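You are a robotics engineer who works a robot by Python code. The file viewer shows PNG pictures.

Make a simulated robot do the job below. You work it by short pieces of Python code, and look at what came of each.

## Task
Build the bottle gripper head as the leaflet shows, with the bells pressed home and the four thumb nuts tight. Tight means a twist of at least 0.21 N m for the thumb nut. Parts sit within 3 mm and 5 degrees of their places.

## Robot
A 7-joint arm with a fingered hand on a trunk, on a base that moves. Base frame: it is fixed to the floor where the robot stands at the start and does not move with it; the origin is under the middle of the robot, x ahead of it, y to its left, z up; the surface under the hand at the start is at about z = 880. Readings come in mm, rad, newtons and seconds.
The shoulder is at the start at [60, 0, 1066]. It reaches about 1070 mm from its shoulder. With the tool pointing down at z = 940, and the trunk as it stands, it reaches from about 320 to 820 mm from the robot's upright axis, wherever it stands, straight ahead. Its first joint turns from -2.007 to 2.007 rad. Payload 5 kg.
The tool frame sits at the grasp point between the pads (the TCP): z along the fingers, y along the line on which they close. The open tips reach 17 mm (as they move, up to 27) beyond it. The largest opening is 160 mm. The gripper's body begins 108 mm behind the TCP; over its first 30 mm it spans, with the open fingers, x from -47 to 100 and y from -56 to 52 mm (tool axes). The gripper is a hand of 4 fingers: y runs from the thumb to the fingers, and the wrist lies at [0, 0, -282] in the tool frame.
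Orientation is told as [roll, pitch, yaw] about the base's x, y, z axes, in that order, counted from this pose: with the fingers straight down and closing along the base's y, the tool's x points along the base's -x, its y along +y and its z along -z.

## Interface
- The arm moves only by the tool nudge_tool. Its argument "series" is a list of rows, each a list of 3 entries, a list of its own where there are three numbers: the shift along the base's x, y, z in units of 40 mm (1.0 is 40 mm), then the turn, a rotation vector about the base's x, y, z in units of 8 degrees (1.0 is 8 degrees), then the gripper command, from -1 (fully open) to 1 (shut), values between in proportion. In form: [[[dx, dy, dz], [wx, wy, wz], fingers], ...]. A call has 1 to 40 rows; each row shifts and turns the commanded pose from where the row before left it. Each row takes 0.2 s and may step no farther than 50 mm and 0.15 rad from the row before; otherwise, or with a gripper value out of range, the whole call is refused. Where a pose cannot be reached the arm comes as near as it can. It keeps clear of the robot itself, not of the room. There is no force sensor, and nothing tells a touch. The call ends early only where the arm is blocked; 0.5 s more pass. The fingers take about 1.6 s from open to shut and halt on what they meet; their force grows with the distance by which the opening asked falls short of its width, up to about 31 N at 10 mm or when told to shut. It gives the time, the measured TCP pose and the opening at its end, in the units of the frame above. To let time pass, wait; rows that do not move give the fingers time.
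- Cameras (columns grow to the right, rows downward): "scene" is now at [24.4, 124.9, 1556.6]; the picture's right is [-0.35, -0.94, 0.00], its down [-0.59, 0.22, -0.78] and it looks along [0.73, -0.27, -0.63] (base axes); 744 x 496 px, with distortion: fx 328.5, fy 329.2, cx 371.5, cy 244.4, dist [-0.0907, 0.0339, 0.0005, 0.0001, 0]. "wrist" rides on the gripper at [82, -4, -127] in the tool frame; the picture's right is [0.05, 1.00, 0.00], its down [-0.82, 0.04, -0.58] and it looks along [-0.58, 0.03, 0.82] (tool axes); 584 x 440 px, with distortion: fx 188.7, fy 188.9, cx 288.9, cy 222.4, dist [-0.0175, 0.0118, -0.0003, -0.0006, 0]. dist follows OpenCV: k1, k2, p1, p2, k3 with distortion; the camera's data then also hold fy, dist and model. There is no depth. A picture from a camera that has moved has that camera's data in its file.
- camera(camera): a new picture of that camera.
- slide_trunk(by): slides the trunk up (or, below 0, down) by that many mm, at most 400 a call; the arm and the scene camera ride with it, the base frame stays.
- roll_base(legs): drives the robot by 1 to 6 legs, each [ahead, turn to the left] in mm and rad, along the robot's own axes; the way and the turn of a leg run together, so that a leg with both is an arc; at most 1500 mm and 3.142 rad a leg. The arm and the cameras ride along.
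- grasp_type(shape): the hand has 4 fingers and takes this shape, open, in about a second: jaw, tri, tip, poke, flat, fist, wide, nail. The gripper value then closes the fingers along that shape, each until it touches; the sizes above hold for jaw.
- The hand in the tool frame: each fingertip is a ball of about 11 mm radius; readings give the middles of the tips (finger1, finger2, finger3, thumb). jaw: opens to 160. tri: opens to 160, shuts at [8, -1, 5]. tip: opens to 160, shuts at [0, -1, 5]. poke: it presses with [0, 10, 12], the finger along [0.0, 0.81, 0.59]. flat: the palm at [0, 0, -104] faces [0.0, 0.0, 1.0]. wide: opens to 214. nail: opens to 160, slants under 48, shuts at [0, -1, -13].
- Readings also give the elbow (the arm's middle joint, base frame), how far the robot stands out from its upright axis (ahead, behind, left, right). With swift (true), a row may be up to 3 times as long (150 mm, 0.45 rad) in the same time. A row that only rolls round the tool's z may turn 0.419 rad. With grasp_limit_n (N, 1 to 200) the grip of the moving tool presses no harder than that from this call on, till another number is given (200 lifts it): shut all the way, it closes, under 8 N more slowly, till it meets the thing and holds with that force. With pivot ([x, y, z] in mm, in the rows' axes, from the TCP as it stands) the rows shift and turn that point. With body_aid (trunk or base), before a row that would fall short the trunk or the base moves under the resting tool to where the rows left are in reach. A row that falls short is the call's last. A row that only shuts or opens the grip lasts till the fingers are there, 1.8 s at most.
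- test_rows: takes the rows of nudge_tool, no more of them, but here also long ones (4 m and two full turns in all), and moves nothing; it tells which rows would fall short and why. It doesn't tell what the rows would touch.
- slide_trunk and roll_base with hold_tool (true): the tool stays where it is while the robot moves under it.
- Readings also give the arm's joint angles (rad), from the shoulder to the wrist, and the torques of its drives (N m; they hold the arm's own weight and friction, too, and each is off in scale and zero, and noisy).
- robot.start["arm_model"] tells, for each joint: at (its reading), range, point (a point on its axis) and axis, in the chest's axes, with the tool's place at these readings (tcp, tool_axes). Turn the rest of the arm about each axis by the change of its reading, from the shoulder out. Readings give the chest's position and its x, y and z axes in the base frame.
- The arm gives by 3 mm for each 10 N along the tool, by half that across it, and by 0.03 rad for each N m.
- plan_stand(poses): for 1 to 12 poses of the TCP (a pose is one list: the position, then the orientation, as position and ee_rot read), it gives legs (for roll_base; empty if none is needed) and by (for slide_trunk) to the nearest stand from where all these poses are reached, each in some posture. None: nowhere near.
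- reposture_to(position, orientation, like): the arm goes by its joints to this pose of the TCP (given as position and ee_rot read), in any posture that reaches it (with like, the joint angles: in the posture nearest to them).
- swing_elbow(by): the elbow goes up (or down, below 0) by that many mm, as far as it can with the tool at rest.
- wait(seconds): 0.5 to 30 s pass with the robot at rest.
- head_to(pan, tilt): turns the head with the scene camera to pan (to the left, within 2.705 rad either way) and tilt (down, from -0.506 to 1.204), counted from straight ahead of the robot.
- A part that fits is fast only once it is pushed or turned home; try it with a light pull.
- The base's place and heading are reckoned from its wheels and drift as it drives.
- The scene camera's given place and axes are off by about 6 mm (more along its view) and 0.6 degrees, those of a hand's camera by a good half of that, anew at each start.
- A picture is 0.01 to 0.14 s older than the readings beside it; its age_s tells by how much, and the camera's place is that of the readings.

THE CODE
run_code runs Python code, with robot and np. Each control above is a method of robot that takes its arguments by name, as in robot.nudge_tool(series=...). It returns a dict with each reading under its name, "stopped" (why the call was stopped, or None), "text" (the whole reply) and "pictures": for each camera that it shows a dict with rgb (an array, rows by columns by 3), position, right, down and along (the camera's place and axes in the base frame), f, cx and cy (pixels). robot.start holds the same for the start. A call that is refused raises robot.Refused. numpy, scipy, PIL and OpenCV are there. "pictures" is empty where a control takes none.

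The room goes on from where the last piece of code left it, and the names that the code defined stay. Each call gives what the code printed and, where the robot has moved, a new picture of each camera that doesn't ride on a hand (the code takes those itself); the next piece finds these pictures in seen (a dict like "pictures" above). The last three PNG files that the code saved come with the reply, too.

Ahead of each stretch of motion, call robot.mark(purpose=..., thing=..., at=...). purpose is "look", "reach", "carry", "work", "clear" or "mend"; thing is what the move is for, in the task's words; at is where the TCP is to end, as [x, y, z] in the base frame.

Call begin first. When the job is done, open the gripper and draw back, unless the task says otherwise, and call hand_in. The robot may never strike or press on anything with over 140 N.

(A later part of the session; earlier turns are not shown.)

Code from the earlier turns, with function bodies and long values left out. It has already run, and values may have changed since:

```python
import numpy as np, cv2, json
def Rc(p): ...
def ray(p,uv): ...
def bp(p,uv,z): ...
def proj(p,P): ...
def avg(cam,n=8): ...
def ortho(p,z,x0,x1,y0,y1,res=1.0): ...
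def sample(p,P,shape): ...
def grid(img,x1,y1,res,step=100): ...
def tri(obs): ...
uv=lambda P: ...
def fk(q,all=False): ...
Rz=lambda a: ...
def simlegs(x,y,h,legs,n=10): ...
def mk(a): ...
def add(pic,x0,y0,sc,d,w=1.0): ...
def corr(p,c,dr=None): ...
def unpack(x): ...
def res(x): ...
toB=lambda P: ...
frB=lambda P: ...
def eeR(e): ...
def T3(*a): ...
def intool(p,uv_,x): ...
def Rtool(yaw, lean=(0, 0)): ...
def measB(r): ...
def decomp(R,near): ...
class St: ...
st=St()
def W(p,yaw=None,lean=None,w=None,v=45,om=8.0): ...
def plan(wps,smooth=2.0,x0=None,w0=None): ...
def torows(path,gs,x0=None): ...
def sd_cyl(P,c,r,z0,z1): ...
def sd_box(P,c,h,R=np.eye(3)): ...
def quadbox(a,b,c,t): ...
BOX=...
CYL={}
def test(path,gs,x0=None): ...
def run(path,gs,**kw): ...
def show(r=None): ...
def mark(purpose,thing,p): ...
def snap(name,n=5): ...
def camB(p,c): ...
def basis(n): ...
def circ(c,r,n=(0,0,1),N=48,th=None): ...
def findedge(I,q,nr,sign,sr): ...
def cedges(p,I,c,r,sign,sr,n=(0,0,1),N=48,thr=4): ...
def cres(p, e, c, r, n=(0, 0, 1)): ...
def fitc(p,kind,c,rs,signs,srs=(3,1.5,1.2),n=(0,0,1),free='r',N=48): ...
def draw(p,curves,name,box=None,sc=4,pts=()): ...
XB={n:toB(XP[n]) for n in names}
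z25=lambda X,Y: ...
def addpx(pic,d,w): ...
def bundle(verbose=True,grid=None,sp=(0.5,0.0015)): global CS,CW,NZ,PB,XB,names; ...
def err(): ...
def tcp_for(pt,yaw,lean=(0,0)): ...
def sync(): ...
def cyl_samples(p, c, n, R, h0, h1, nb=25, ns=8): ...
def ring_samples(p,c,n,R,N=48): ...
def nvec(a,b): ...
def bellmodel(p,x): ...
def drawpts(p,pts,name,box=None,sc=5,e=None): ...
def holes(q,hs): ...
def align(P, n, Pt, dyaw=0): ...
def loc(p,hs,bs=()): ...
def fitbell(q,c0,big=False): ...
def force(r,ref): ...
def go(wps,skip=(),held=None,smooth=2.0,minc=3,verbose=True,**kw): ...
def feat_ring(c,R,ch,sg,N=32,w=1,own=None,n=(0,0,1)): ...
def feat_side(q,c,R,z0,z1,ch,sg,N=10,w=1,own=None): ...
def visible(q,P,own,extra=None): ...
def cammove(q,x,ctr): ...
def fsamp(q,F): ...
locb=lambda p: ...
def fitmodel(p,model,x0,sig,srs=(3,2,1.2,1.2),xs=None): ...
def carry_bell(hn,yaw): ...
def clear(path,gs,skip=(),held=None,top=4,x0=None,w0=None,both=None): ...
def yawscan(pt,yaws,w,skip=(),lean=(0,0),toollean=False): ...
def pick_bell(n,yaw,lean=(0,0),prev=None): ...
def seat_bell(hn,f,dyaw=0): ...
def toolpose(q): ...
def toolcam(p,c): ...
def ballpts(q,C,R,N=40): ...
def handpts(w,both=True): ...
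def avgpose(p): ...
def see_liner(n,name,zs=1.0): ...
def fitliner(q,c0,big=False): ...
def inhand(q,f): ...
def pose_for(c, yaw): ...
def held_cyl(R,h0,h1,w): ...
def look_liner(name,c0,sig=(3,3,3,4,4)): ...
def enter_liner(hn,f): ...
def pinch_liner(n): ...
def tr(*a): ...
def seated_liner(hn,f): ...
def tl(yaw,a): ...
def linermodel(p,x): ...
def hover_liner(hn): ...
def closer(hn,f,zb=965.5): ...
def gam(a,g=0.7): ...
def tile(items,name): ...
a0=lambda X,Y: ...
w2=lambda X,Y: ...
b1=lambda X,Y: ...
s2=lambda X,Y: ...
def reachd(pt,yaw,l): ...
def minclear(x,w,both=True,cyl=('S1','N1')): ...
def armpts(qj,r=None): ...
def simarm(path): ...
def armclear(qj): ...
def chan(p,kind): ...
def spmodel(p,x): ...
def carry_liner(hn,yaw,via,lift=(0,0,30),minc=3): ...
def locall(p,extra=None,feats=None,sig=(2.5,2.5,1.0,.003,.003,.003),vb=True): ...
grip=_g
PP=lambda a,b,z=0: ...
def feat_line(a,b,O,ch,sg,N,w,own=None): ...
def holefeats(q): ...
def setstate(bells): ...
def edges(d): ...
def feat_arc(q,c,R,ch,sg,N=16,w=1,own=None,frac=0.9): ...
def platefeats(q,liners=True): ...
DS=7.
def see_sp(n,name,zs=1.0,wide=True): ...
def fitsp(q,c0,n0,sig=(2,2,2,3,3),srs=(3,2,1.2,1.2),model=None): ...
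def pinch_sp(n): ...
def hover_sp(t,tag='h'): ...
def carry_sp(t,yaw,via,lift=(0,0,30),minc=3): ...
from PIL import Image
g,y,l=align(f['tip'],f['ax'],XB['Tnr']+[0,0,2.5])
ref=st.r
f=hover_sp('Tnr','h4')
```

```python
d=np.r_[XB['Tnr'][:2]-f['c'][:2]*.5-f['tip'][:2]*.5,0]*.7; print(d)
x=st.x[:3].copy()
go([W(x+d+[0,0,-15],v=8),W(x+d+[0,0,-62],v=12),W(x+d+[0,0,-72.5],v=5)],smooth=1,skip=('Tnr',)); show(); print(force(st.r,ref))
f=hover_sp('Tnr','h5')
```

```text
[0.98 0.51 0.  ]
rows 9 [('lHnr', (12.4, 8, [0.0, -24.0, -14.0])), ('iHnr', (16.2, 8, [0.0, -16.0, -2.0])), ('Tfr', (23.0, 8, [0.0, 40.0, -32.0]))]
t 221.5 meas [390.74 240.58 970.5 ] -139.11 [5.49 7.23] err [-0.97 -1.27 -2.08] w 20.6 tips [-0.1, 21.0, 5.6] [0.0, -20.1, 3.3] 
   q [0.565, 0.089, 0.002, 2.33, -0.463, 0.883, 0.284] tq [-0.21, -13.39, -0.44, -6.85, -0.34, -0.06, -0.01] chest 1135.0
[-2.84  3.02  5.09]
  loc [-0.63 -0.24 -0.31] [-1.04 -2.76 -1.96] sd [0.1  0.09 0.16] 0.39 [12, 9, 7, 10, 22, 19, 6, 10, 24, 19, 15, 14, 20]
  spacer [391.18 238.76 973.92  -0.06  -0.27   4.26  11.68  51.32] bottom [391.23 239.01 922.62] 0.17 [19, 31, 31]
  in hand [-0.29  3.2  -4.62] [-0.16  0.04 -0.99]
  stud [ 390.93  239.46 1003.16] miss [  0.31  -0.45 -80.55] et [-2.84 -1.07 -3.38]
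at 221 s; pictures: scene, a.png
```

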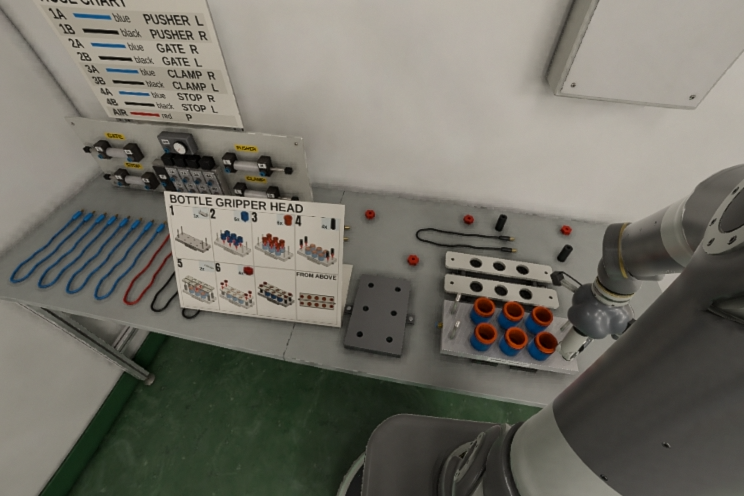

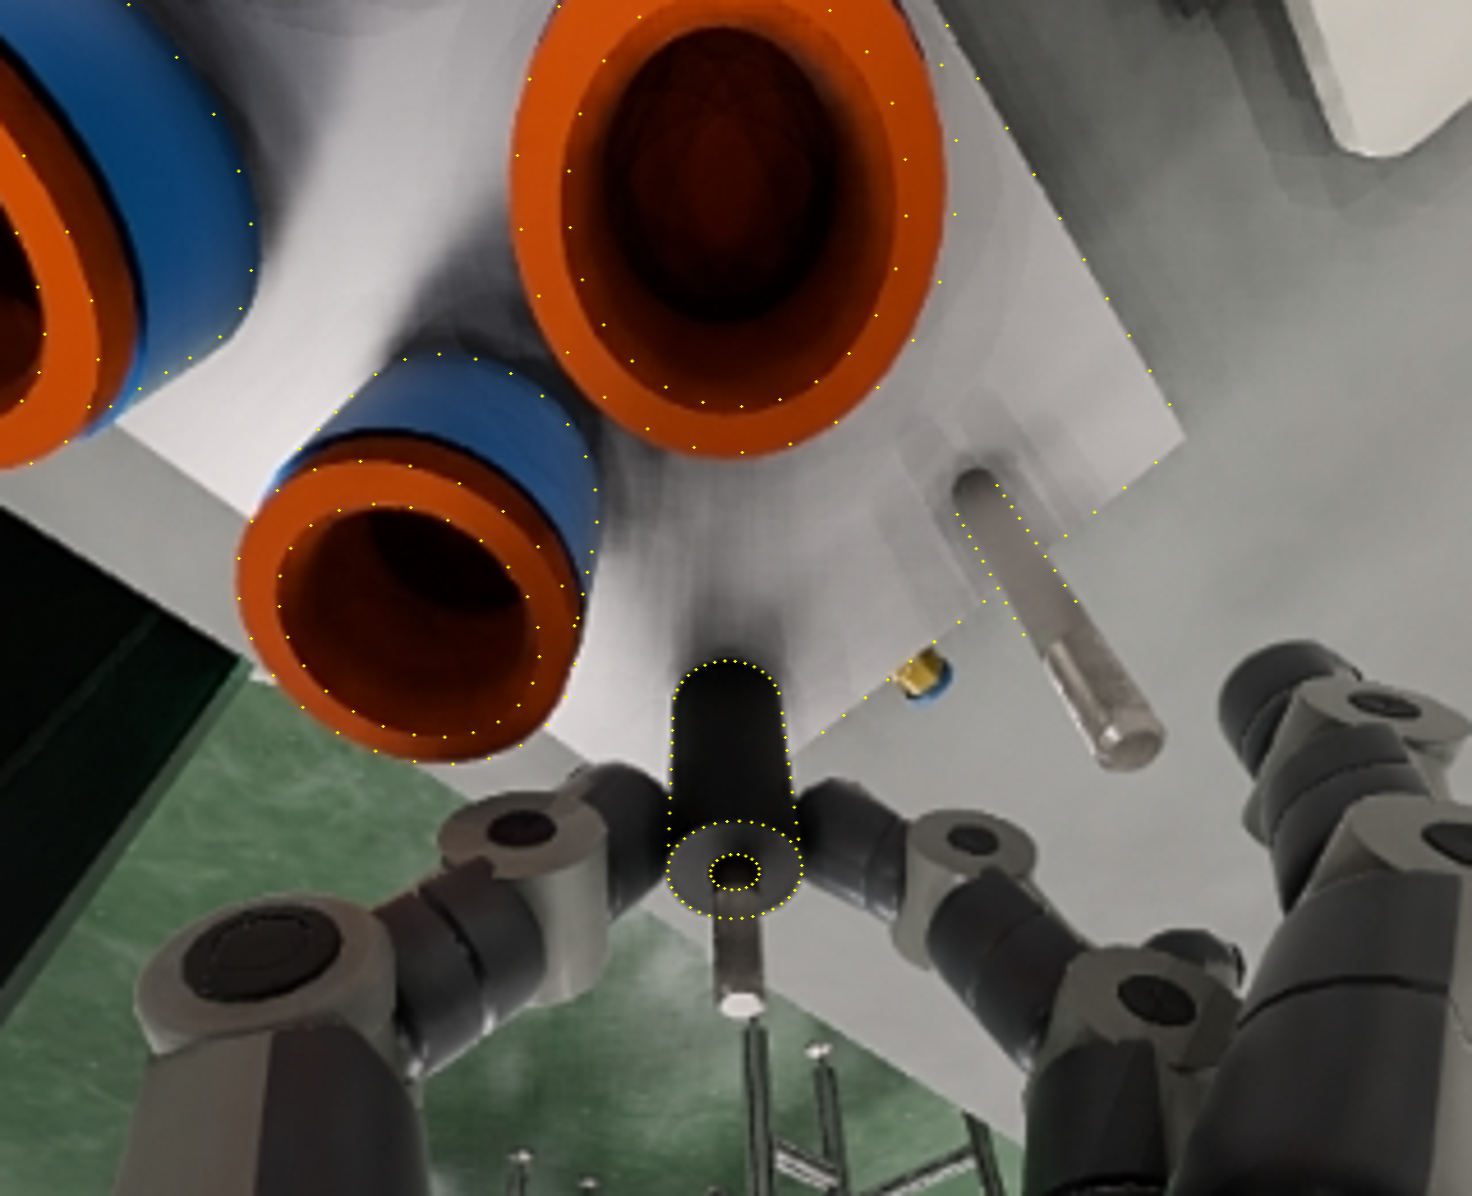

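```python
mark("clear","spacer",st.x[:3]+[0,0,75])
grip(40); show(); CYL['sTnr']=[XB['Tnr'][:2].copy(),12,922,974]
print(XB['S3'],XB['S2'],XB['S1'])
print(yawscan(XB['S3']-[0,0,DS],range(-180,46,15),42,skip=('S3','bench'),lean=(-10,0),toollean=True))
print(yawscan(np.r_[XB['Tfr'][:2],967],range(-180,46,10),40,skip=('Tfr',),lean=(-10,0),toollean=True))
print(BOX)
```

```text
t 223.0 meas [390.6  240.58 970.7 ] -139.11 [5.49 7.23] err [-1.11 -1.28 -1.88] w 40.2 tips [0.2, 29.2, 6.3] [0.0, -33.6, 4.3] 
   q [0.565, 0.087, 0.002, 2.33, -0.463, 0.883, 0.284] tq [-0.09, -12.91, -0.5, -7.0, -0.4, 0.0, 0.01] chest 1135.0
[715.49 169.32 928.  ] [809.02 344.08 928.  ] [689.7 885.8 928. ]
-180:41wallbox -165:42wallbox -150:31N4 -135:14N4 -120:12N4 -105:23N4 -90:22N4 -75:26N4 -60:42N4 -45:42cable3 -30:35cable3 -15:33cable3 0:37cable3 15:43cable3 30:46cable3 45:58cable3
-180:-7lHfr -170:-6lHfr -160:-4lHfr -150:1lHfr -140:7lHfr -130:13lHfr -120:13sTnr -110:7sTnr -100:1Tnr -90:-6Tnr -80:-7Tnr -70:-0Tnr -60:8Tnr -50:12lHfr -40:3lHfr -30:-3lHfm -20:-12lHfm -10:-12lHfm 0:-5lHfr 10:-10lHnr 20:-14lHnr 30:-14lHnr 40:-11iHnr
{'bench': (array([600., 880., 862.]), array([303, 970,  15]), array([[1., 0., 0.],
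       [0., 1., 0.],
       [0., 0., 1.]])), 'wall': (array([ 955,  800, 1200]), array([  55, 1500,  800]), array([[1., 0., 0.],
       [0., 1., 0.],
       [0., 0., 1.]])), 'leaflet': (array([ 466.2 ,  971.51, 1009.85]), array([151.94, 212.84,   3.  ]), array([[ 0.5 , -0.06, -0.86],
       [ 0.03,  1.  , -0.05],
       [ 0.87,  0.  ,  0.5 ]])), 'wallbox': (array([ 860,  185, 1500]), array([ 50, 152, 203]), array([[1., 0., 0.],
       [0., 1., 0.],
       [0., 0., 1.]])), 'panel': (array([ 787., 1300., 1015.]), array([  8., 371., 139.]), array([[1., 0., 0.],
       [0., 1., 0.],
       [0., 0., 1.]])), 'panelparts': (array([ 758., 1300.,  995.]), array([ 24., 270.,  85.]), array([[1., 0., 0.],
       [0., 1., 0.],
       [0., 0., 1.]])), 'plate': (array([425. , 366. , 899.5]), array([ 65, 152,  23]), array([[1., 0., 0.],
       [0., 1., 0.],
       [0., 0., 1.]])), 'tray': (array([451, 666, 885]), array([110,  70,   8]), array([[1., 0., 0.],
       [0., 1., 0.],
       [0., 0., 1.]])), 'leafprop': (array([510, 980, 900]), array([ 85, 190,  26]), array([[1., 0., 0.],
       [0., 1., 0.],
       [0., 0., 1.]])), 'knob1': (array([ 765., 1005.,  938.]), array([12., 37., 12.]), array([[1., 0., 0.],
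       [0., 1., 0.],
       [0., 0., 1.]])), 'knob2': (array([ 763., 1005., 1050.]), array([12., 37., 12.]), array([[1., 0., 0.],
       [0., 1., 0.],
       [0., 0., 1.]])), 'cable1': (array([671., 895., 882.]), array([96.34,  5.  ,  6.  ]), array([[-0.17,  0.  ,  0.99],
       [ 0.99,  0.  ,  0.17],
       [ 0.  ,  1.  , -0.  ]])), 'cable2': (array([719.5, 897.5, 882. ]), array([93.63,  5.  ,  6.  ]), array([[-0.15,  0.  ,  0.99],
       [ 0.99,  0.  ,  0.15],
       [ 0.  ,  1.  , -0.  ]])), 'cable3': (array([735., 470., 881.]), array([ 38., 165.,   5.]), array([[1., 0., 0.],
       [0., 1., 0.],
       [0., 0., 1.]]))}
at 223 s; pictures: scene
```

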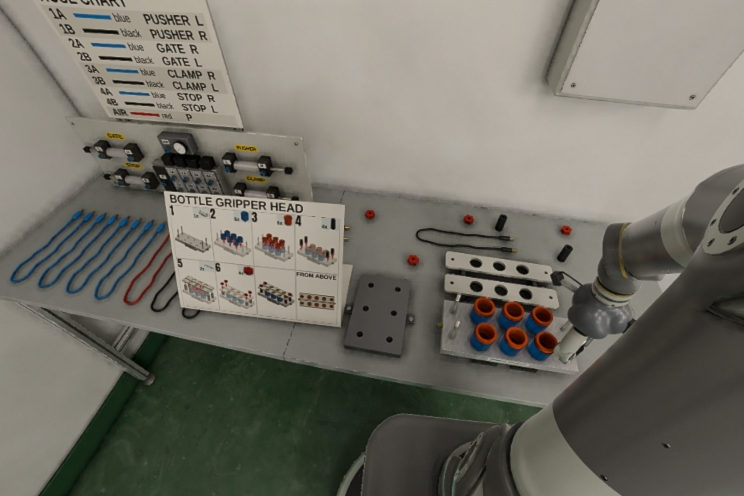

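```python
yaw=-125; l=tl(yaw,-8); g=tcp_for(XB['S3']-[0,0,DS],yaw,l)+[0,0,35]; x=st.x[:3].copy()
wps=[W(x+[0,0,25],v=20),W(x+[0,0,72],v=30),W([470,225,1046],-132,w=42),W([620,185,1015],yaw,l),W(g+[-8,0,8],v=35),W(g,v=15)]
pa,ga=plan(wps); print(len(pa),clear(pa,ga,skip=('sTnr',)),test(pa,ga)); Q=simarm(pa); print([armclear(q)['wallbox'] for q in Q]); print(Q[-1],reachd(XB['S3'],yaw,l))
```

```text
14 [('lHnr', (6.2, 0, [0.0, -35.0, -2.0])), ('iHnr', (8.3, 0, [0.0, -32.0, 4.0])), ('Tnr', (14.4, 0, [0.0, 30.0, 6.0])), ('Tfr', (20.8, 6, [0.0, -34.0, 4.0]))] every row is in reach
fingertips at the last pose, as now bent (base frame): [[655.0, -531.0, 969.0], [611.0, -442.0, 953.0], [596.0, -536.0, 975.0], [603.0, -379.0, 955.0]]
[394, 392, 391, 377, 344, 302, 261, 220, 181, 148, 120, 101, 93, 92]
[ 0.46  0.83  0.06  1.17 -0.59  1.4  -0.08] (np.float64(690.6428399709806), array([ 737.74,  202.5 , 1212.21]))
at 223 s; pictures: scene
```

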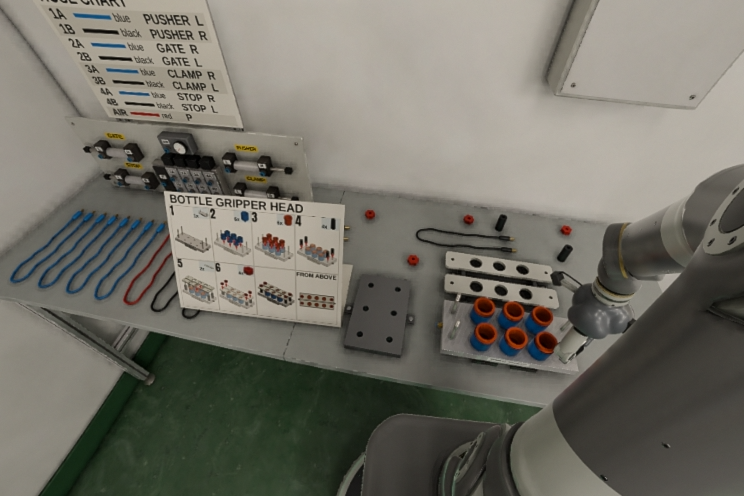

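```python
mark("reach","spacer",g-[0,0,35]); run(pa,ga); show(); f=see_sp('S3','S3a')
```

```text
t 226.2 meas [713.57 171.55 959.  ] -125.15 [4.55 6.46] err [-1.66  1.2  -1.95] w 42.1 tips [0.4, 32.1, 6.1] [0.0, -33.6, 4.3] 
   q [0.469, 0.826, 0.07, 1.185, -0.595, 1.388, -0.068] tq [0.31, -28.71, 0.36, -8.55, -0.31, -0.02, 0.01] chest 1135.0
  spacer [717.3  169.51 927.64] was [715.49 169.32 928.  ] [ 4.12 11.76 51.03] 0.1 [20, 36, 35]
at 226 s; pictures: scene, a.png
```

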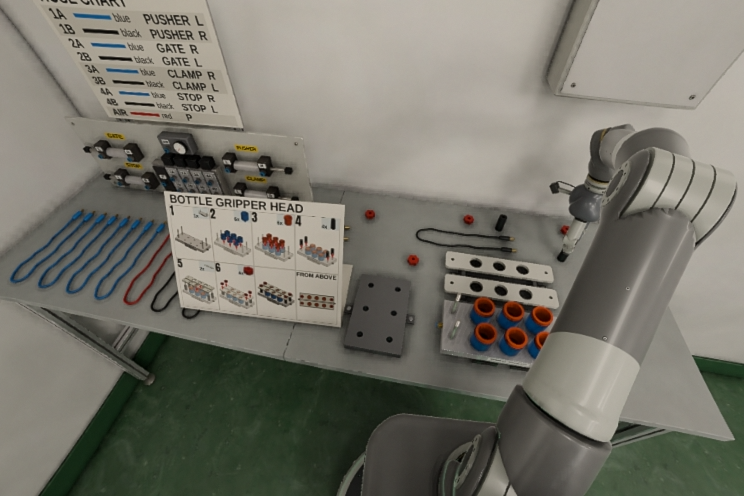

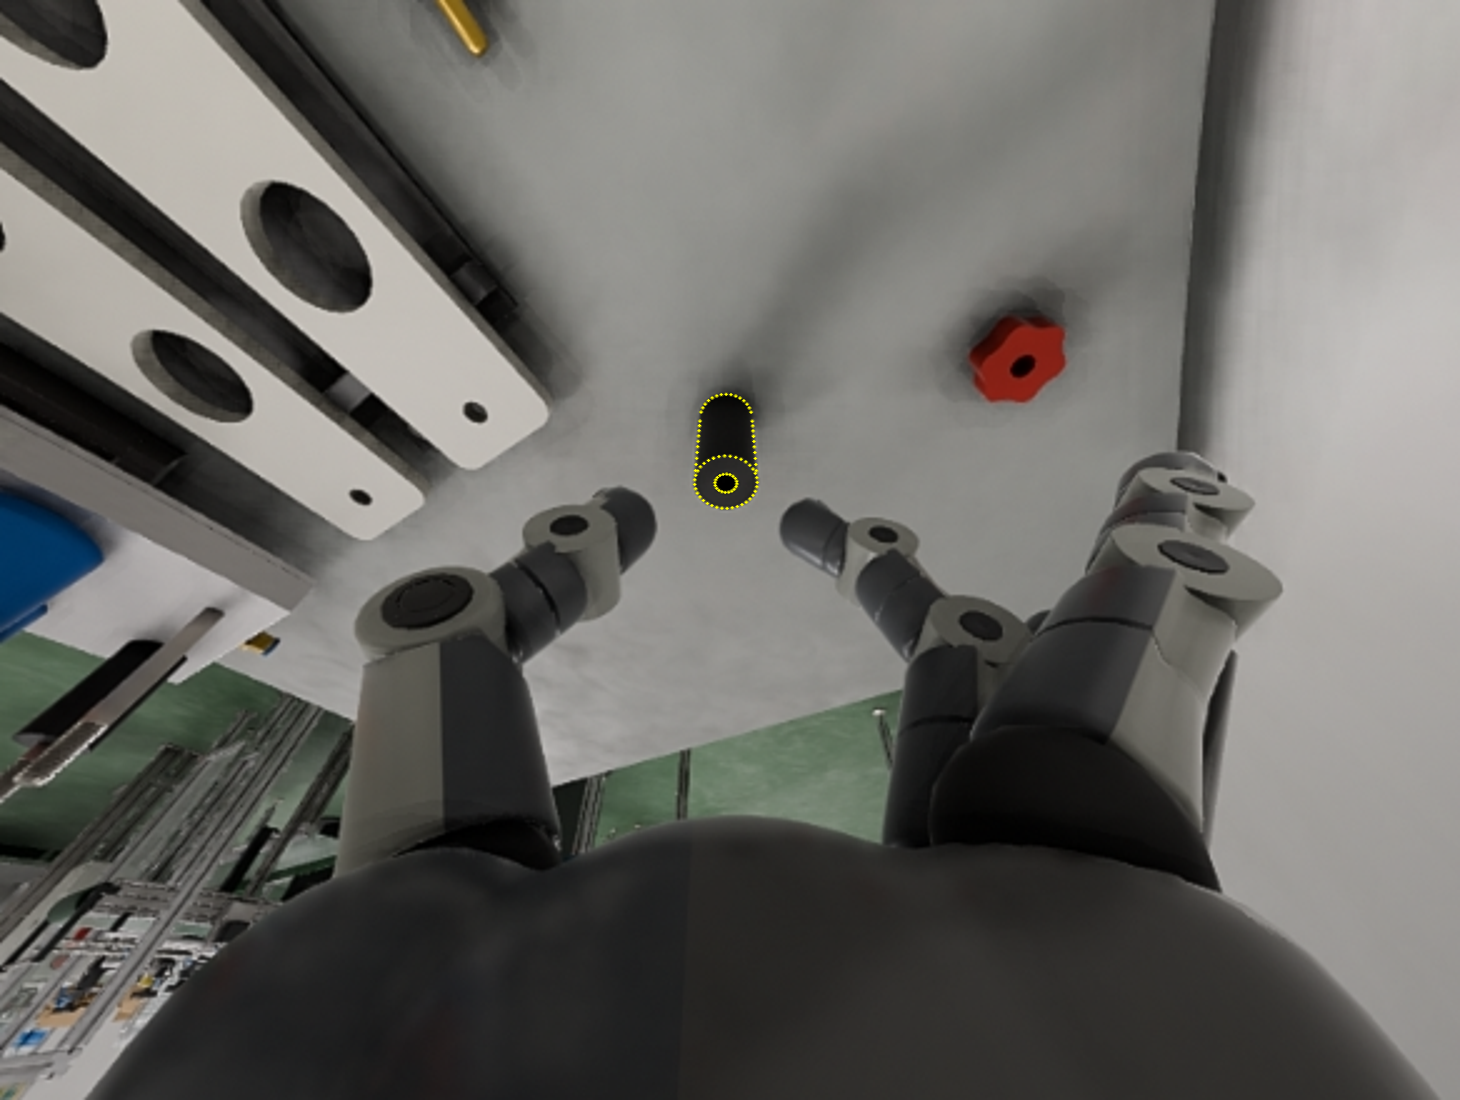

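```python
pinch_sp('S3')
```

```text
rows 4 [('N4', (31.7, 3, [30.0, 124.0, -14.0])), ('bench', (32.7, 3, [0.0, -34.0, 4.0])), ('wallbox', (33.0, 0, [0.0, 0.0, -290.0]))]
t 227.4 meas [716.72 170.69 924.3 ] -125.15 [4.55 6.46] err [-1.31  0.87 -2.66] w 42.1 tips [0.4, 32.1, 6.1] [0.0, -33.6, 4.3] 
   q [0.485, 0.873, 0.098, 1.192, -0.604, 1.325, -0.021] tq [0.1, -29.37, 0.95, -8.28, -0.26, -0.04, 0.0] chest 1135.1
  spacer [716.71 170.07 927.68] was [717.3  169.51 927.64] [ 4.12 11.78 51.31] 0.1 [20, 36, 35]
  off [-0.06  0.5   1.11]
t 229.1 meas [716.58 170.83 924.5 ] -125.09 [4.51 6.42] err [-1.46  1.01 -2.46] w 20.7 tips [-0.1, 18.9, 6.0] [0.0, -23.2, 3.5] 
   q [0.487, 0.871, 0.098, 1.192, -0.604, 1.325, -0.021] tq [-0.19, -28.89, 0.54, -8.5, -0.45, 0.05, 0.01] chest 1135.1
  spacer [717.17 170.7  928.62   0.59   0.25   4.13  11.76  51.32] bottom [716.65 170.48 877.32] 0.12 [20, 36, 31]
  in hand [-0.12  0.66 -3.88] [-0.13  0.01 -0.99]
at 229 s; pictures: scene, a.png, b.png
```

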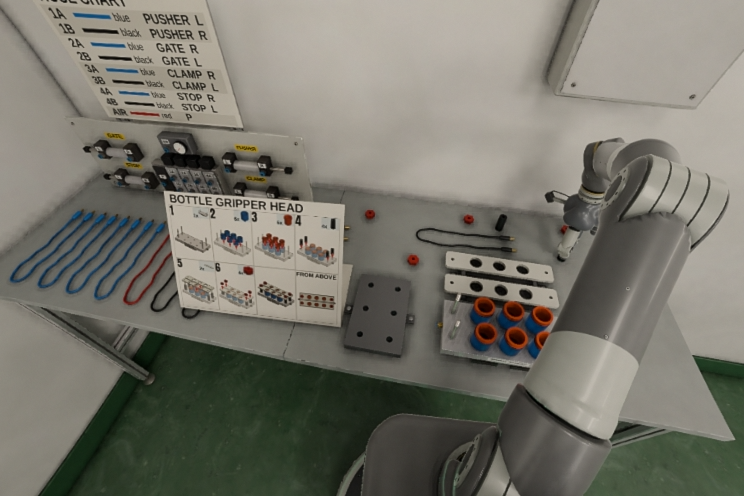

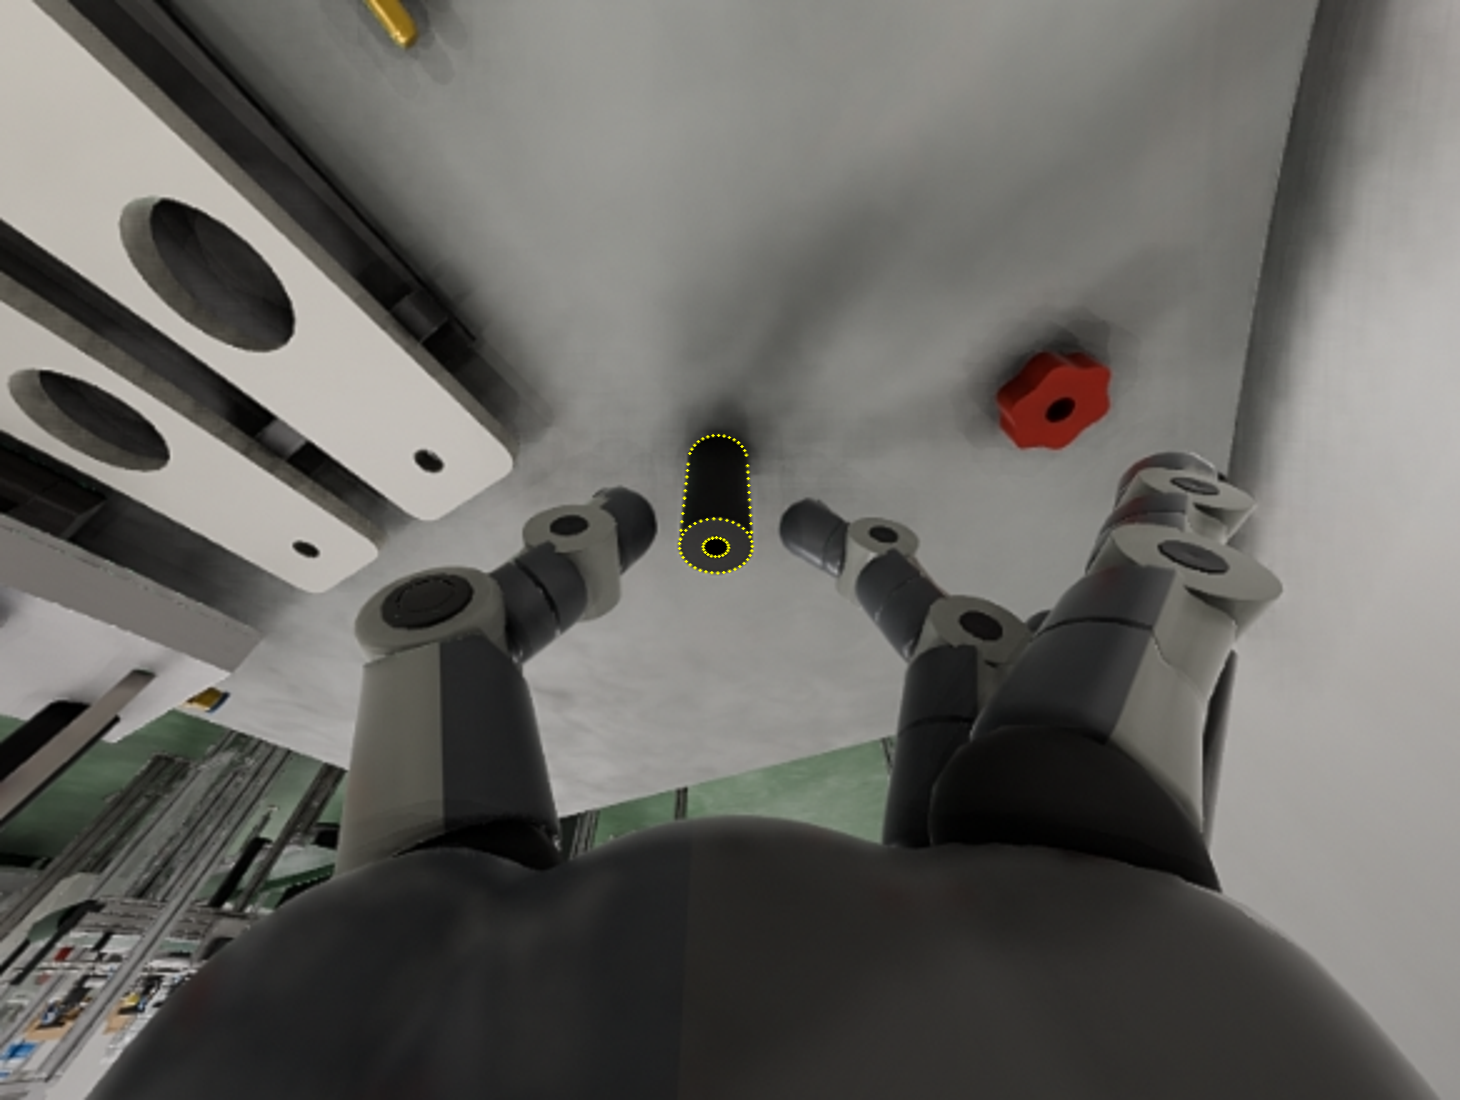

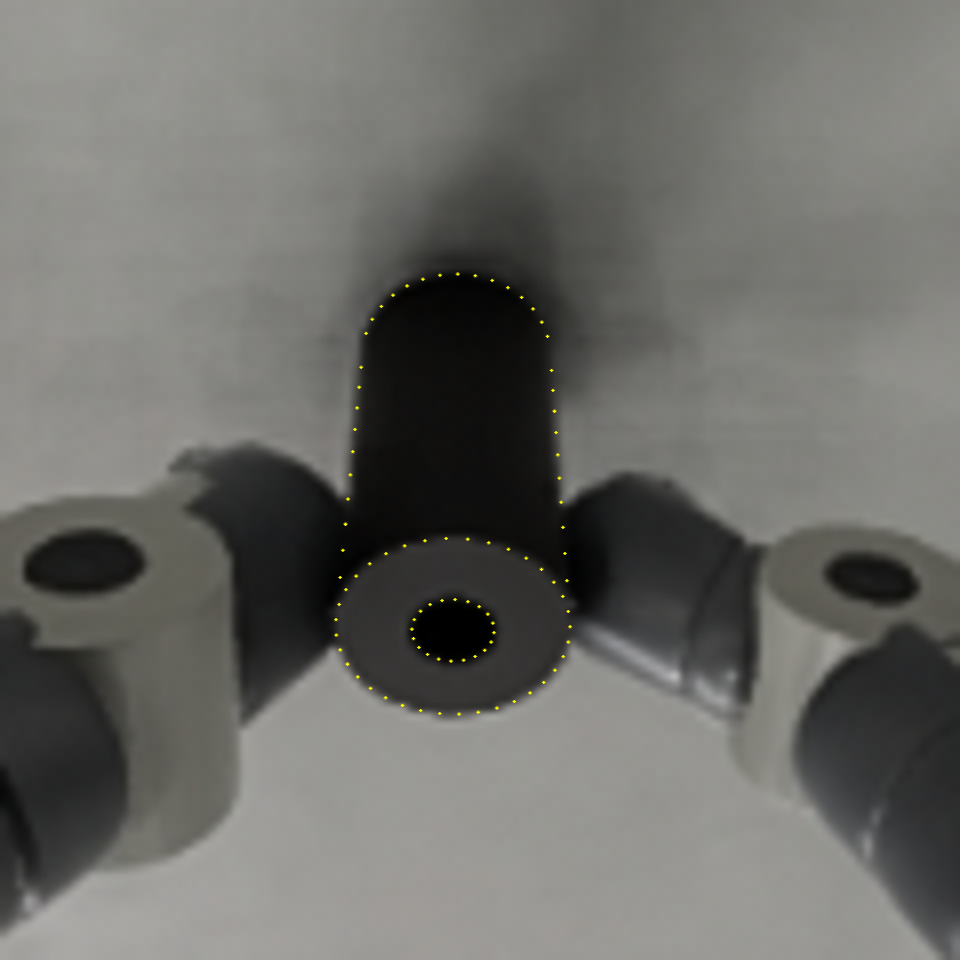

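```python
BOX['strips']=(np.array([600.5,364,888.]),np.array([69.,152,11.]),np.eye(3))
f=carry_sp('Tfr',-125,[W([640,190,1010]),W([520,225,1080])])
```

```text
[ 456.17  239.59 1059.09] [3.93 6.27]
rows 14 [('Tfr', (8.8, 13, [1.0, 0.0, 40.0])), ('N4', (14.6, 0, [30.0, 94.0, 5.0])), ('strips', (34.7, 0, [0.0, -24.0, 4.0]))]
t 232.5 meas [ 454.07  239.22 1056.8 ] -124.91 [3.94 6.05] err [-2.1  -0.37 -2.29] w 20.4 tips [-0.1, 18.9, 6.0] [0.1, -22.4, 4.2] 
   q [0.572, 0.07, 0.063, 2.08, -0.48, 1.189, -0.089] tq [0.1, -14.53, -0.46, -8.41, -0.28, 0.0, -0.04] chest 1135.1
  loc [-1.11 -0.24 -0.24] [ 0.24  3.45 -2.79] sd [0.29 0.29 0.25] 0.42 [8, 21, 14, 5, 9, 7, 8, 8, 24, 20, 6, 8, 24, 21, 9, 17, 13, 4, 10, 20, 12, 20]
  spacer [ 454.29  239.32 1059.64    0.56   -0.26    4.11   11.72   51.32] bottom [ 453.78  239.56 1008.34] 0.11 [20, 36, 32]
  in hand [ 0.    0.93 -3.97] [-0.13  0.01 -0.99]
  stud [ 454.91  238.24 1003.16] miss [-1.13  1.32  5.18] et [-2.93 -0.16 -3.39]
at 233 s; pictures: scene, a.png
```

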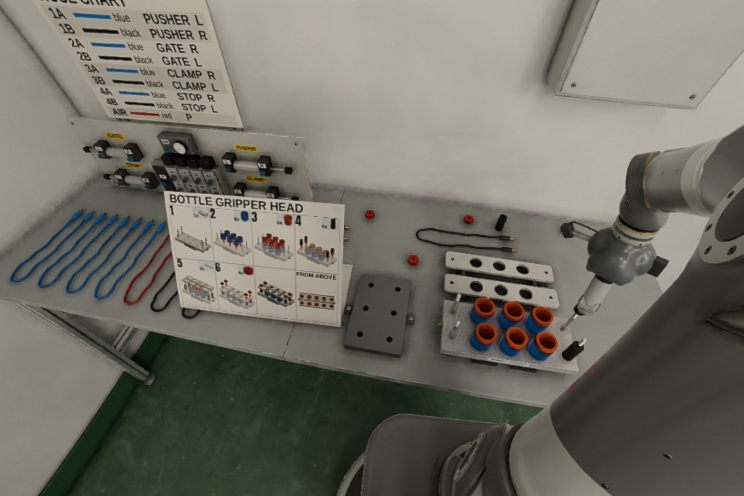

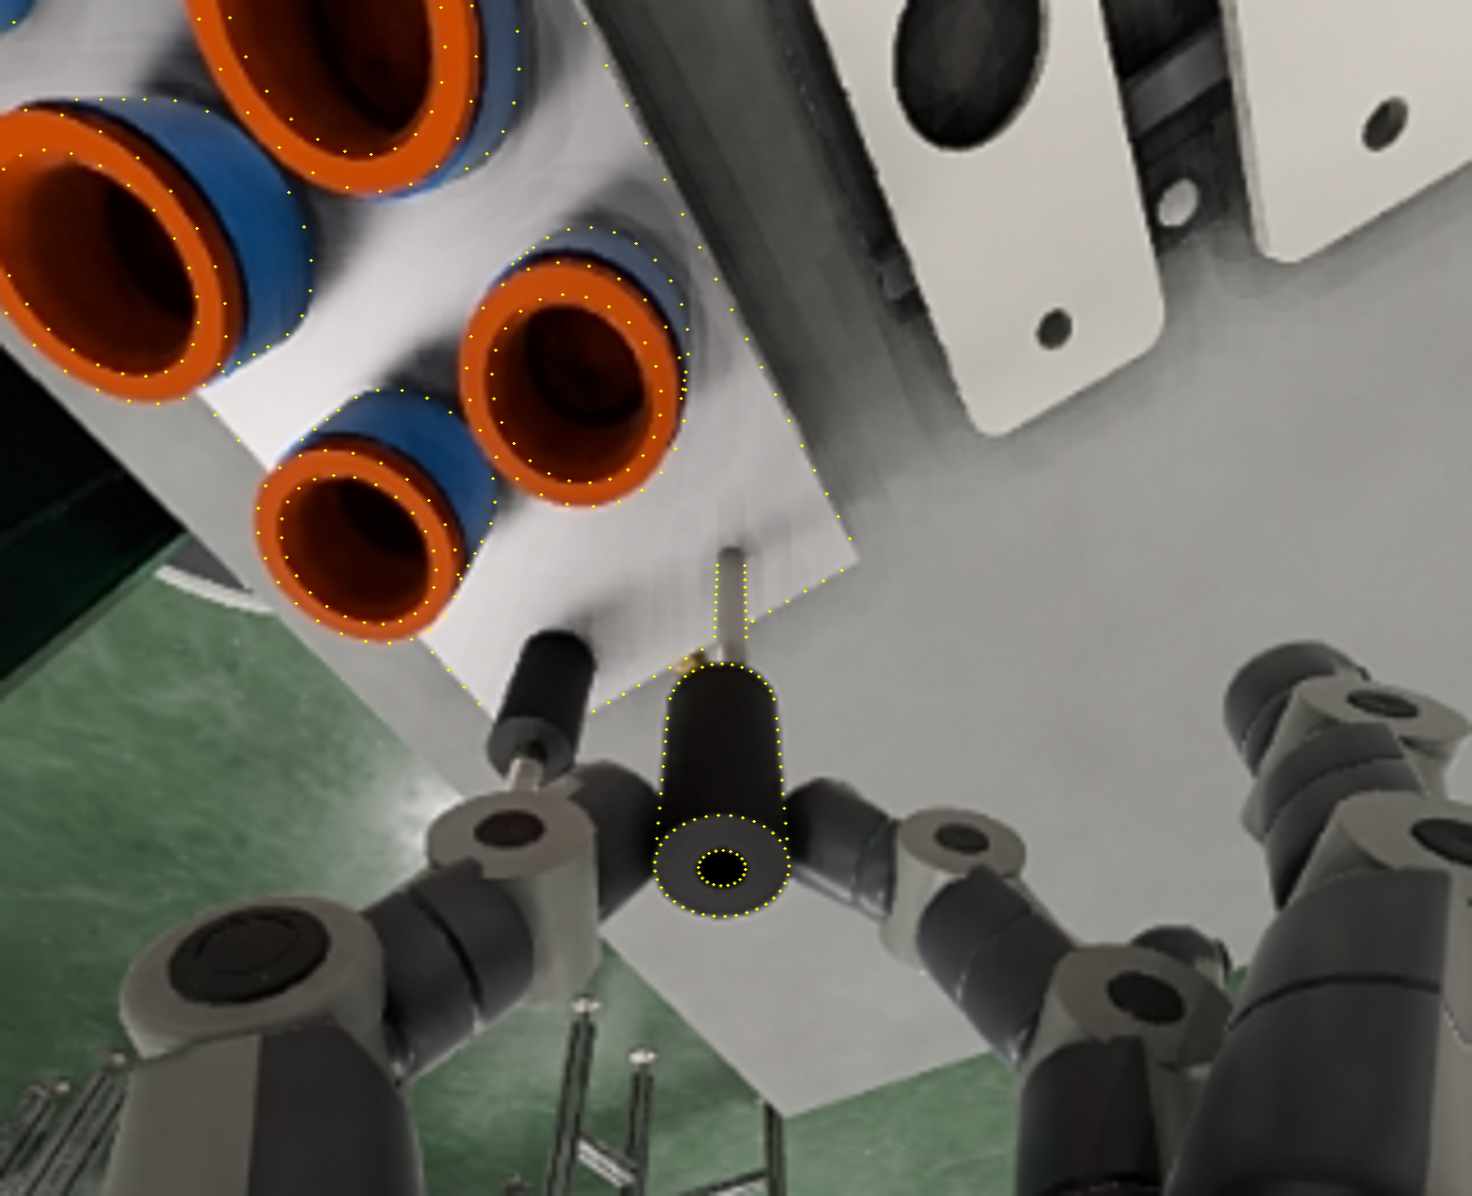

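```python
def seat_sp(t,f):
    for k in range(3):
        m=f['tip']-XB[t]
        if np.hypot(*m[:2])<0.65: break
        g,y,l=align(f['tip'],f['ax'],XB[t]+[0,0,max(2.0,min(2.5,m[2]))]); go([W(g,y,l,v=4)],smooth=0.6,verbose=False); f=hover_sp(t,'b%d'%k)
    else: raise RuntimeError('not centred')
    ref=st.r; m=f['tip']-XB[t]; hc=st.hc.copy(); ez0=err()[2]
    go([W(st.x[:3]+[-m[0]*.7,-m[1]*.7,-m[2]-6],v=3)],smooth=0.6,verbose=False); print(' force',force(st.r,ref),'err',err())
    f=hover_sp(t,'in'); m=f['tip']-XB[t]
    if m[2]>-4 or np.linalg.norm(st.hc-hc)>1.5: raise RuntimeError('not entered')
    d=np.r_[XB[t][:2]-f['c'][:2]*.5-f['tip'][:2]*.5,0]*.7; x=st.x[:3].copy(); D=f['tip'][2]-923.3
    go([W(x+d+[0,0,-15],v=8),W(x+d+[0,0,-D+10],v=14),W(x+d+[0,0,-D],v=5)],smooth=1,skip=(t,)); show(); print(force(st.r,ref))
    f=hover_sp(t,'dn')
    if f['tip'][2]>925.5: raise RuntimeError('not down')
    mark("clear","spacer",st.x[:3]+[0,0,75]); grip(40); CYL['s'+t]=[XB[t][:2].copy(),12,922,974]
seat_sp('Tfr',f)
```

```text
loc [-1.02 -0.27  0.1 ] [ 0.64  3.26 -1.74] sd [0.29 0.29 0.26] 0.43 [8, 20, 14, 5, 8, 7, 8, 8, 24, 22, 6, 8, 23, 23, 8, 17, 13, 4, 10, 20, 12, 19]
  spacer [ 455.67  237.54 1057.94    0.07    0.2     4.11   11.72   51.32] bottom [ 455.6   237.37 1006.64] 0.11 [20, 36, 32]
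  in hand [ 0.02  0.92 -3.99] [-0.12  0.01 -0.99]
  stud [ 454.91  238.24 1003.16] miss [ 0.69 -0.87  3.48] et [-2.16 -0.9  -2.46]
  loc [-1.25 -0.7   0.11] [ 0.16  3.4  -2.12] sd [0.28 0.27 0.25] 0.42 [8, 20, 14, 5, 8, 7, 8, 8, 24, 21, 7, 8, 24, 23, 9, 17, 13, 4, 10, 20, 14, 20]
  spacer [ 454.3   238.21 1056.75    0.06    0.08    4.11   11.71   51.32] bottom [ 454.24  238.14 1005.45] 0.12 [20, 36, 32]
  in hand [ 0.03  0.94 -4.03] [-0.13  0.01 -0.99]
  stud [ 454.91  238.24 1003.16] miss [-0.68 -0.1   2.29] et [-2.8  -0.93 -2.71]
  loc [-1.28 -0.67  0.06] [ 0.46  3.25 -1.99] sd [0.28 0.27 0.25] 0.42 [8, 20, 14, 5, 8, 7, 8, 8, 24, 20, 7, 8, 24, 22, 9, 17, 13, 4, 10, 20, 13, 20]
  spacer [ 454.31  238.1  1056.82    0.05    0.14    4.09   11.71   51.32] bottom [ 454.27  237.98 1005.52] 0.11 [20, 36, 32]
  in hand [ 0.06  0.93 -4.06] [-0.12  0.01 -0.99]
  stud [ 454.91  238.24 1003.16] miss [-0.65 -0.26  2.35] et [-3.41 -1.09 -2.67]
Traceback (most recent call last):
  File "code89", line 16, in <module>
    seat_sp('Tfr',f)
    ~~~~~~~^^^^^^^^^
  File "code89", line 6, in seat_sp
    else: raise RuntimeError('not centred')
          ^^^^^^^^^^^^^^^^^^^^^^^^^^^^^^^^^
RuntimeError: not centred
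at 234 s; pictures: scene, a.png
```

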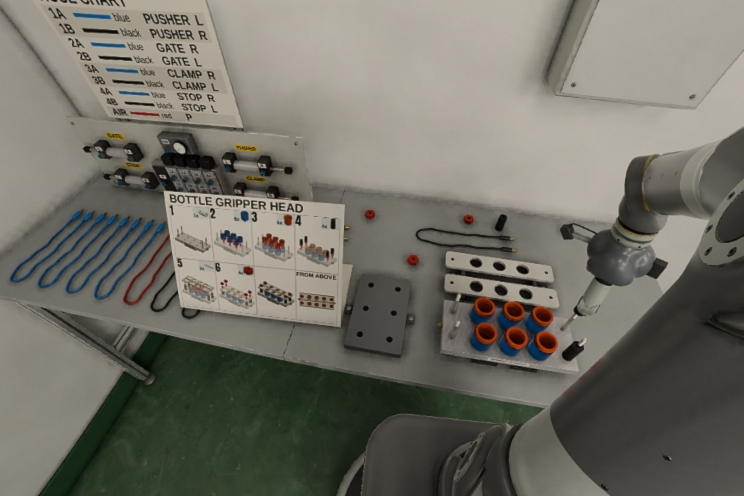

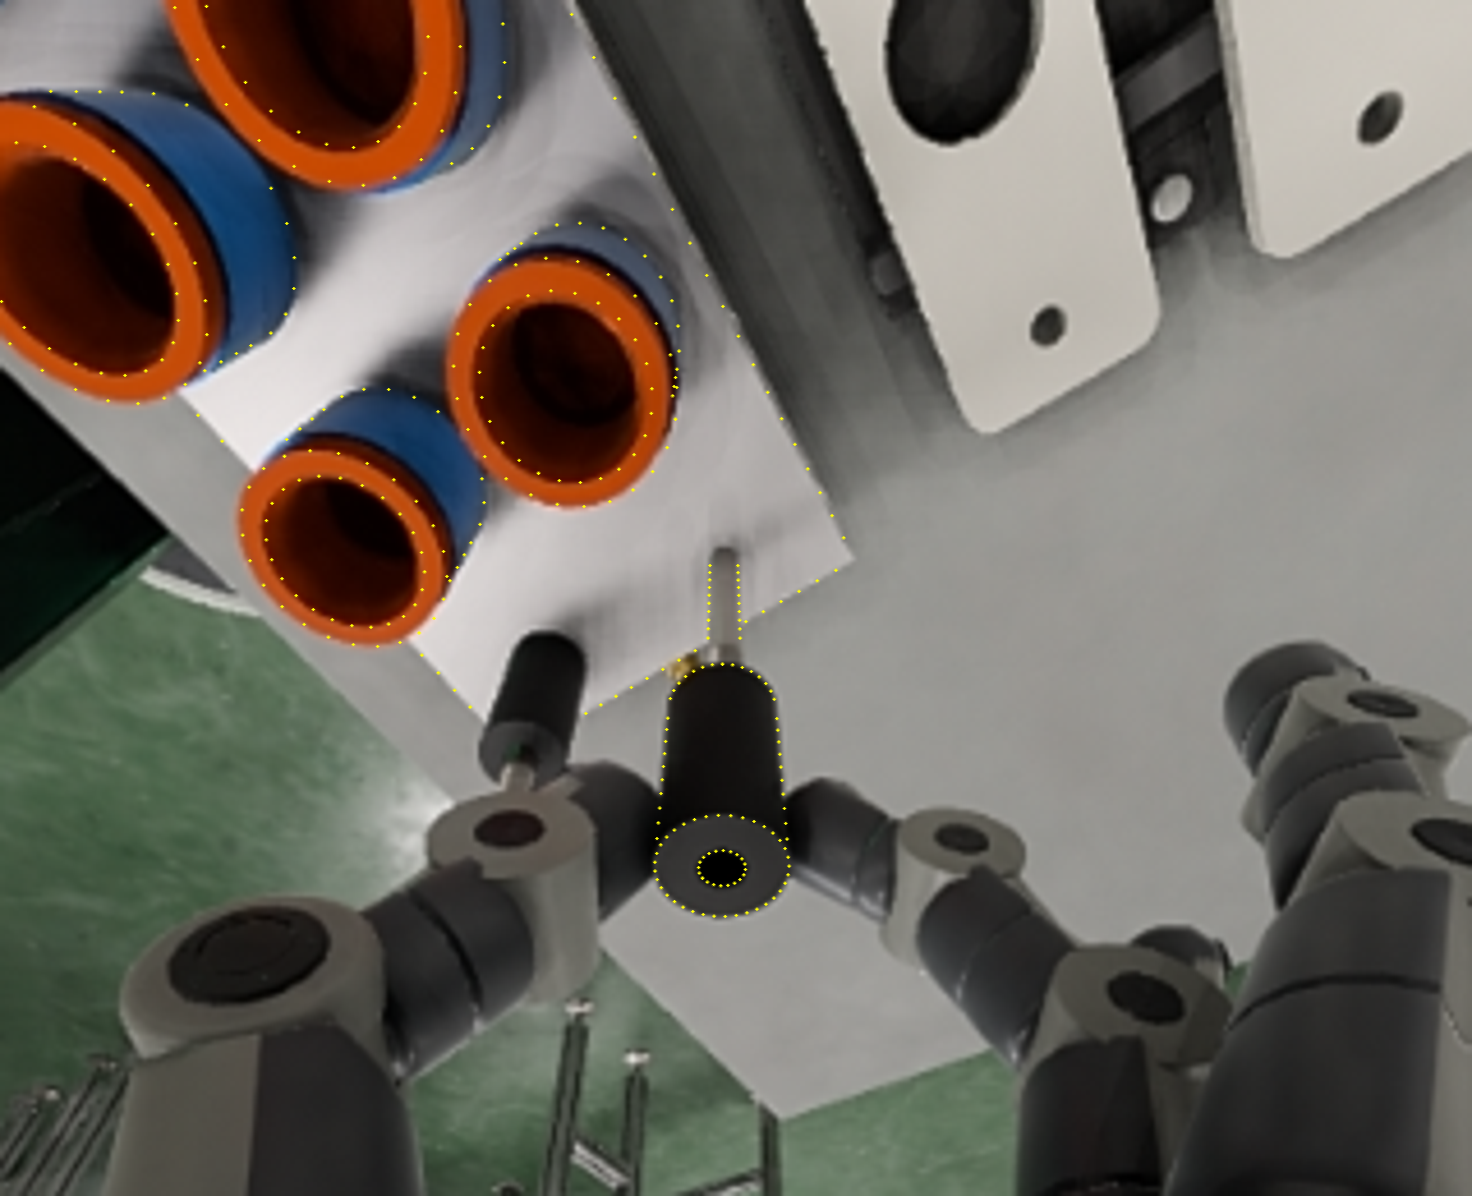

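```python
def seat_sp(t,f,tol=1.0,kf=.7):
    for k in range(3):
        m=f['tip']-XB[t]
        if np.hypot(*m[:2])<tol+0.2*k: break
        g,y,l=align(f['tip'],f['ax'],XB[t]+[m[0]*.2,m[1]*.2,max(2.0,min(2.5,m[2]))]); go([W(g,y,l,v=4)],smooth=0.6,verbose=False); f=hover_sp(t,'b%d'%k)
    else: raise RuntimeError('not centred')
    ref=st.r; m=f['tip']-XB[t]; hc=st.hc.copy(); ez0=err()[2]
    go([W(st.x[:3]+[-m[0]*kf,-m[1]*kf,-m[2]-6],v=3)],smooth=0.6,verbose=False); print(' force',force(st.r,ref),'err',err())
    f=hover_sp(t,'in'); m=f['tip']-XB[t]
    if m[2]>-4 or np.linalg.norm(st.hc-hc)>1.5: raise RuntimeError('not entered')
    d=np.r_[XB[t][:2]-f['c'][:2]*.5-f['tip'][:2]*.5,0]*.7; x=st.x[:3].copy(); D=f['tip'][2]-923.3
    go([W(x+d+[0,0,-15],v=8),W(x+d+[0,0,-D+10],v=14),W(x+d+[0,0,-D],v=5)],smooth=1,skip=(t,)); show(); print(force(st.r,ref))
    f=hover_sp(t,'dn')
    if f['tip'][2]>925.5: raise RuntimeError('not down')
    mark("clear","spacer",st.x[:3]+[0,0,75]); grip(40); CYL['s'+t]=[XB[t][:2].copy(),12,922,974]
f=hover_sp('Tfr','c'); seat_sp('Tfr',f,kf=0.2)
```

```text
loc [-1.25 -0.69  0.04] [ 0.65  3.3  -2.15] sd [0.28 0.27 0.25] 0.41 [8, 20, 14, 5, 8, 7, 8, 8, 24, 21, 7, 8, 24, 23, 9, 17, 13, 4, 10, 20, 13, 20]
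  spacer [ 454.35  238.08 1056.81    0.05    0.12    4.12   11.71   51.32] bottom [ 454.3   237.98 1005.51] 0.12 [20, 36, 32]
  in hand [ 0.06  0.92 -4.07] [-0.12  0.01 -0.99]
  stud [ 454.91  238.24 1003.16] miss [-0.62 -0.26  2.35] et [-3.38 -1.11 -2.69]
 force [-0.25  0.23  0.47] err [-1.37 -2.12 -0.82]
  loc [-1.72 -0.75 -1.05] [ 0.22  2.83 -1.82] sd [0.26 0.27 0.25] 0.47 [8, 20, 14, 5, 7, 5, 8, 8, 24, 21, 7, 8, 23, 23, 8, 16, 12, 4, 10, 20, 13, 20]
  spacer [ 454.72  237.26 1048.79    0.12    0.22    4.13   11.71   51.32] bottom [454.61 237.06 997.49] 0.11 [20, 36, 31]
  in hand [ 0.06  0.93 -4.09] [-0.12  0.01 -0.99]
  stud [ 454.91  238.24 1003.16] miss [-0.3  -1.18 -5.67] et [-3.14 -2.   -2.38]
rows 9 [('lHfr', (17.4, 8, [0.0, -20.0, -8.0])), ('iHfr', (20.1, 8, [0.0, -16.0, -2.0])), ('Tnr', (25.5, 8, [0.0, -41.0, -32.0]))]
t 237.3 meas [456.41 237.48 972.3 ] -124.97 [3.07 6.38] err [-0.56 -2.55 -0.62] w 20.2 tips [0.2, 20.4, 6.5] [0.1, -22.4, 4.2] 
   q [0.562, 0.194, 0.051, 2.182, -0.428, 0.902, 0.051] tq [-0.69, -15.62, -0.21, -7.03, -0.26, -0.05, 0.07] chest 1135.1
[-2.91  2.45  4.18]
  loc [ 0.16 -0.53 -1.27] [0.17 0.06 0.21] sd [0.24 0.1  0.36] 0.52 [12, 8, 5, 19, 21, 7, 24, 24, 7, 13, 13, 5, 10, 24, 19]
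  spacer [457.45 237.47 975.77   0.25   0.25   4.39  11.72  51.31] bottom [457.23 237.25 924.47] 0.12 [13, 33, 30]
  in hand [ 0.2   1.35 -4.23] [-0.12  0.02 -0.99]
  stud [ 454.91  238.24 1003.16] miss [  2.31  -0.99 -78.69] et [-0.98 -2.42 -1.35]
at 239 s; pictures: scene, a.png
```

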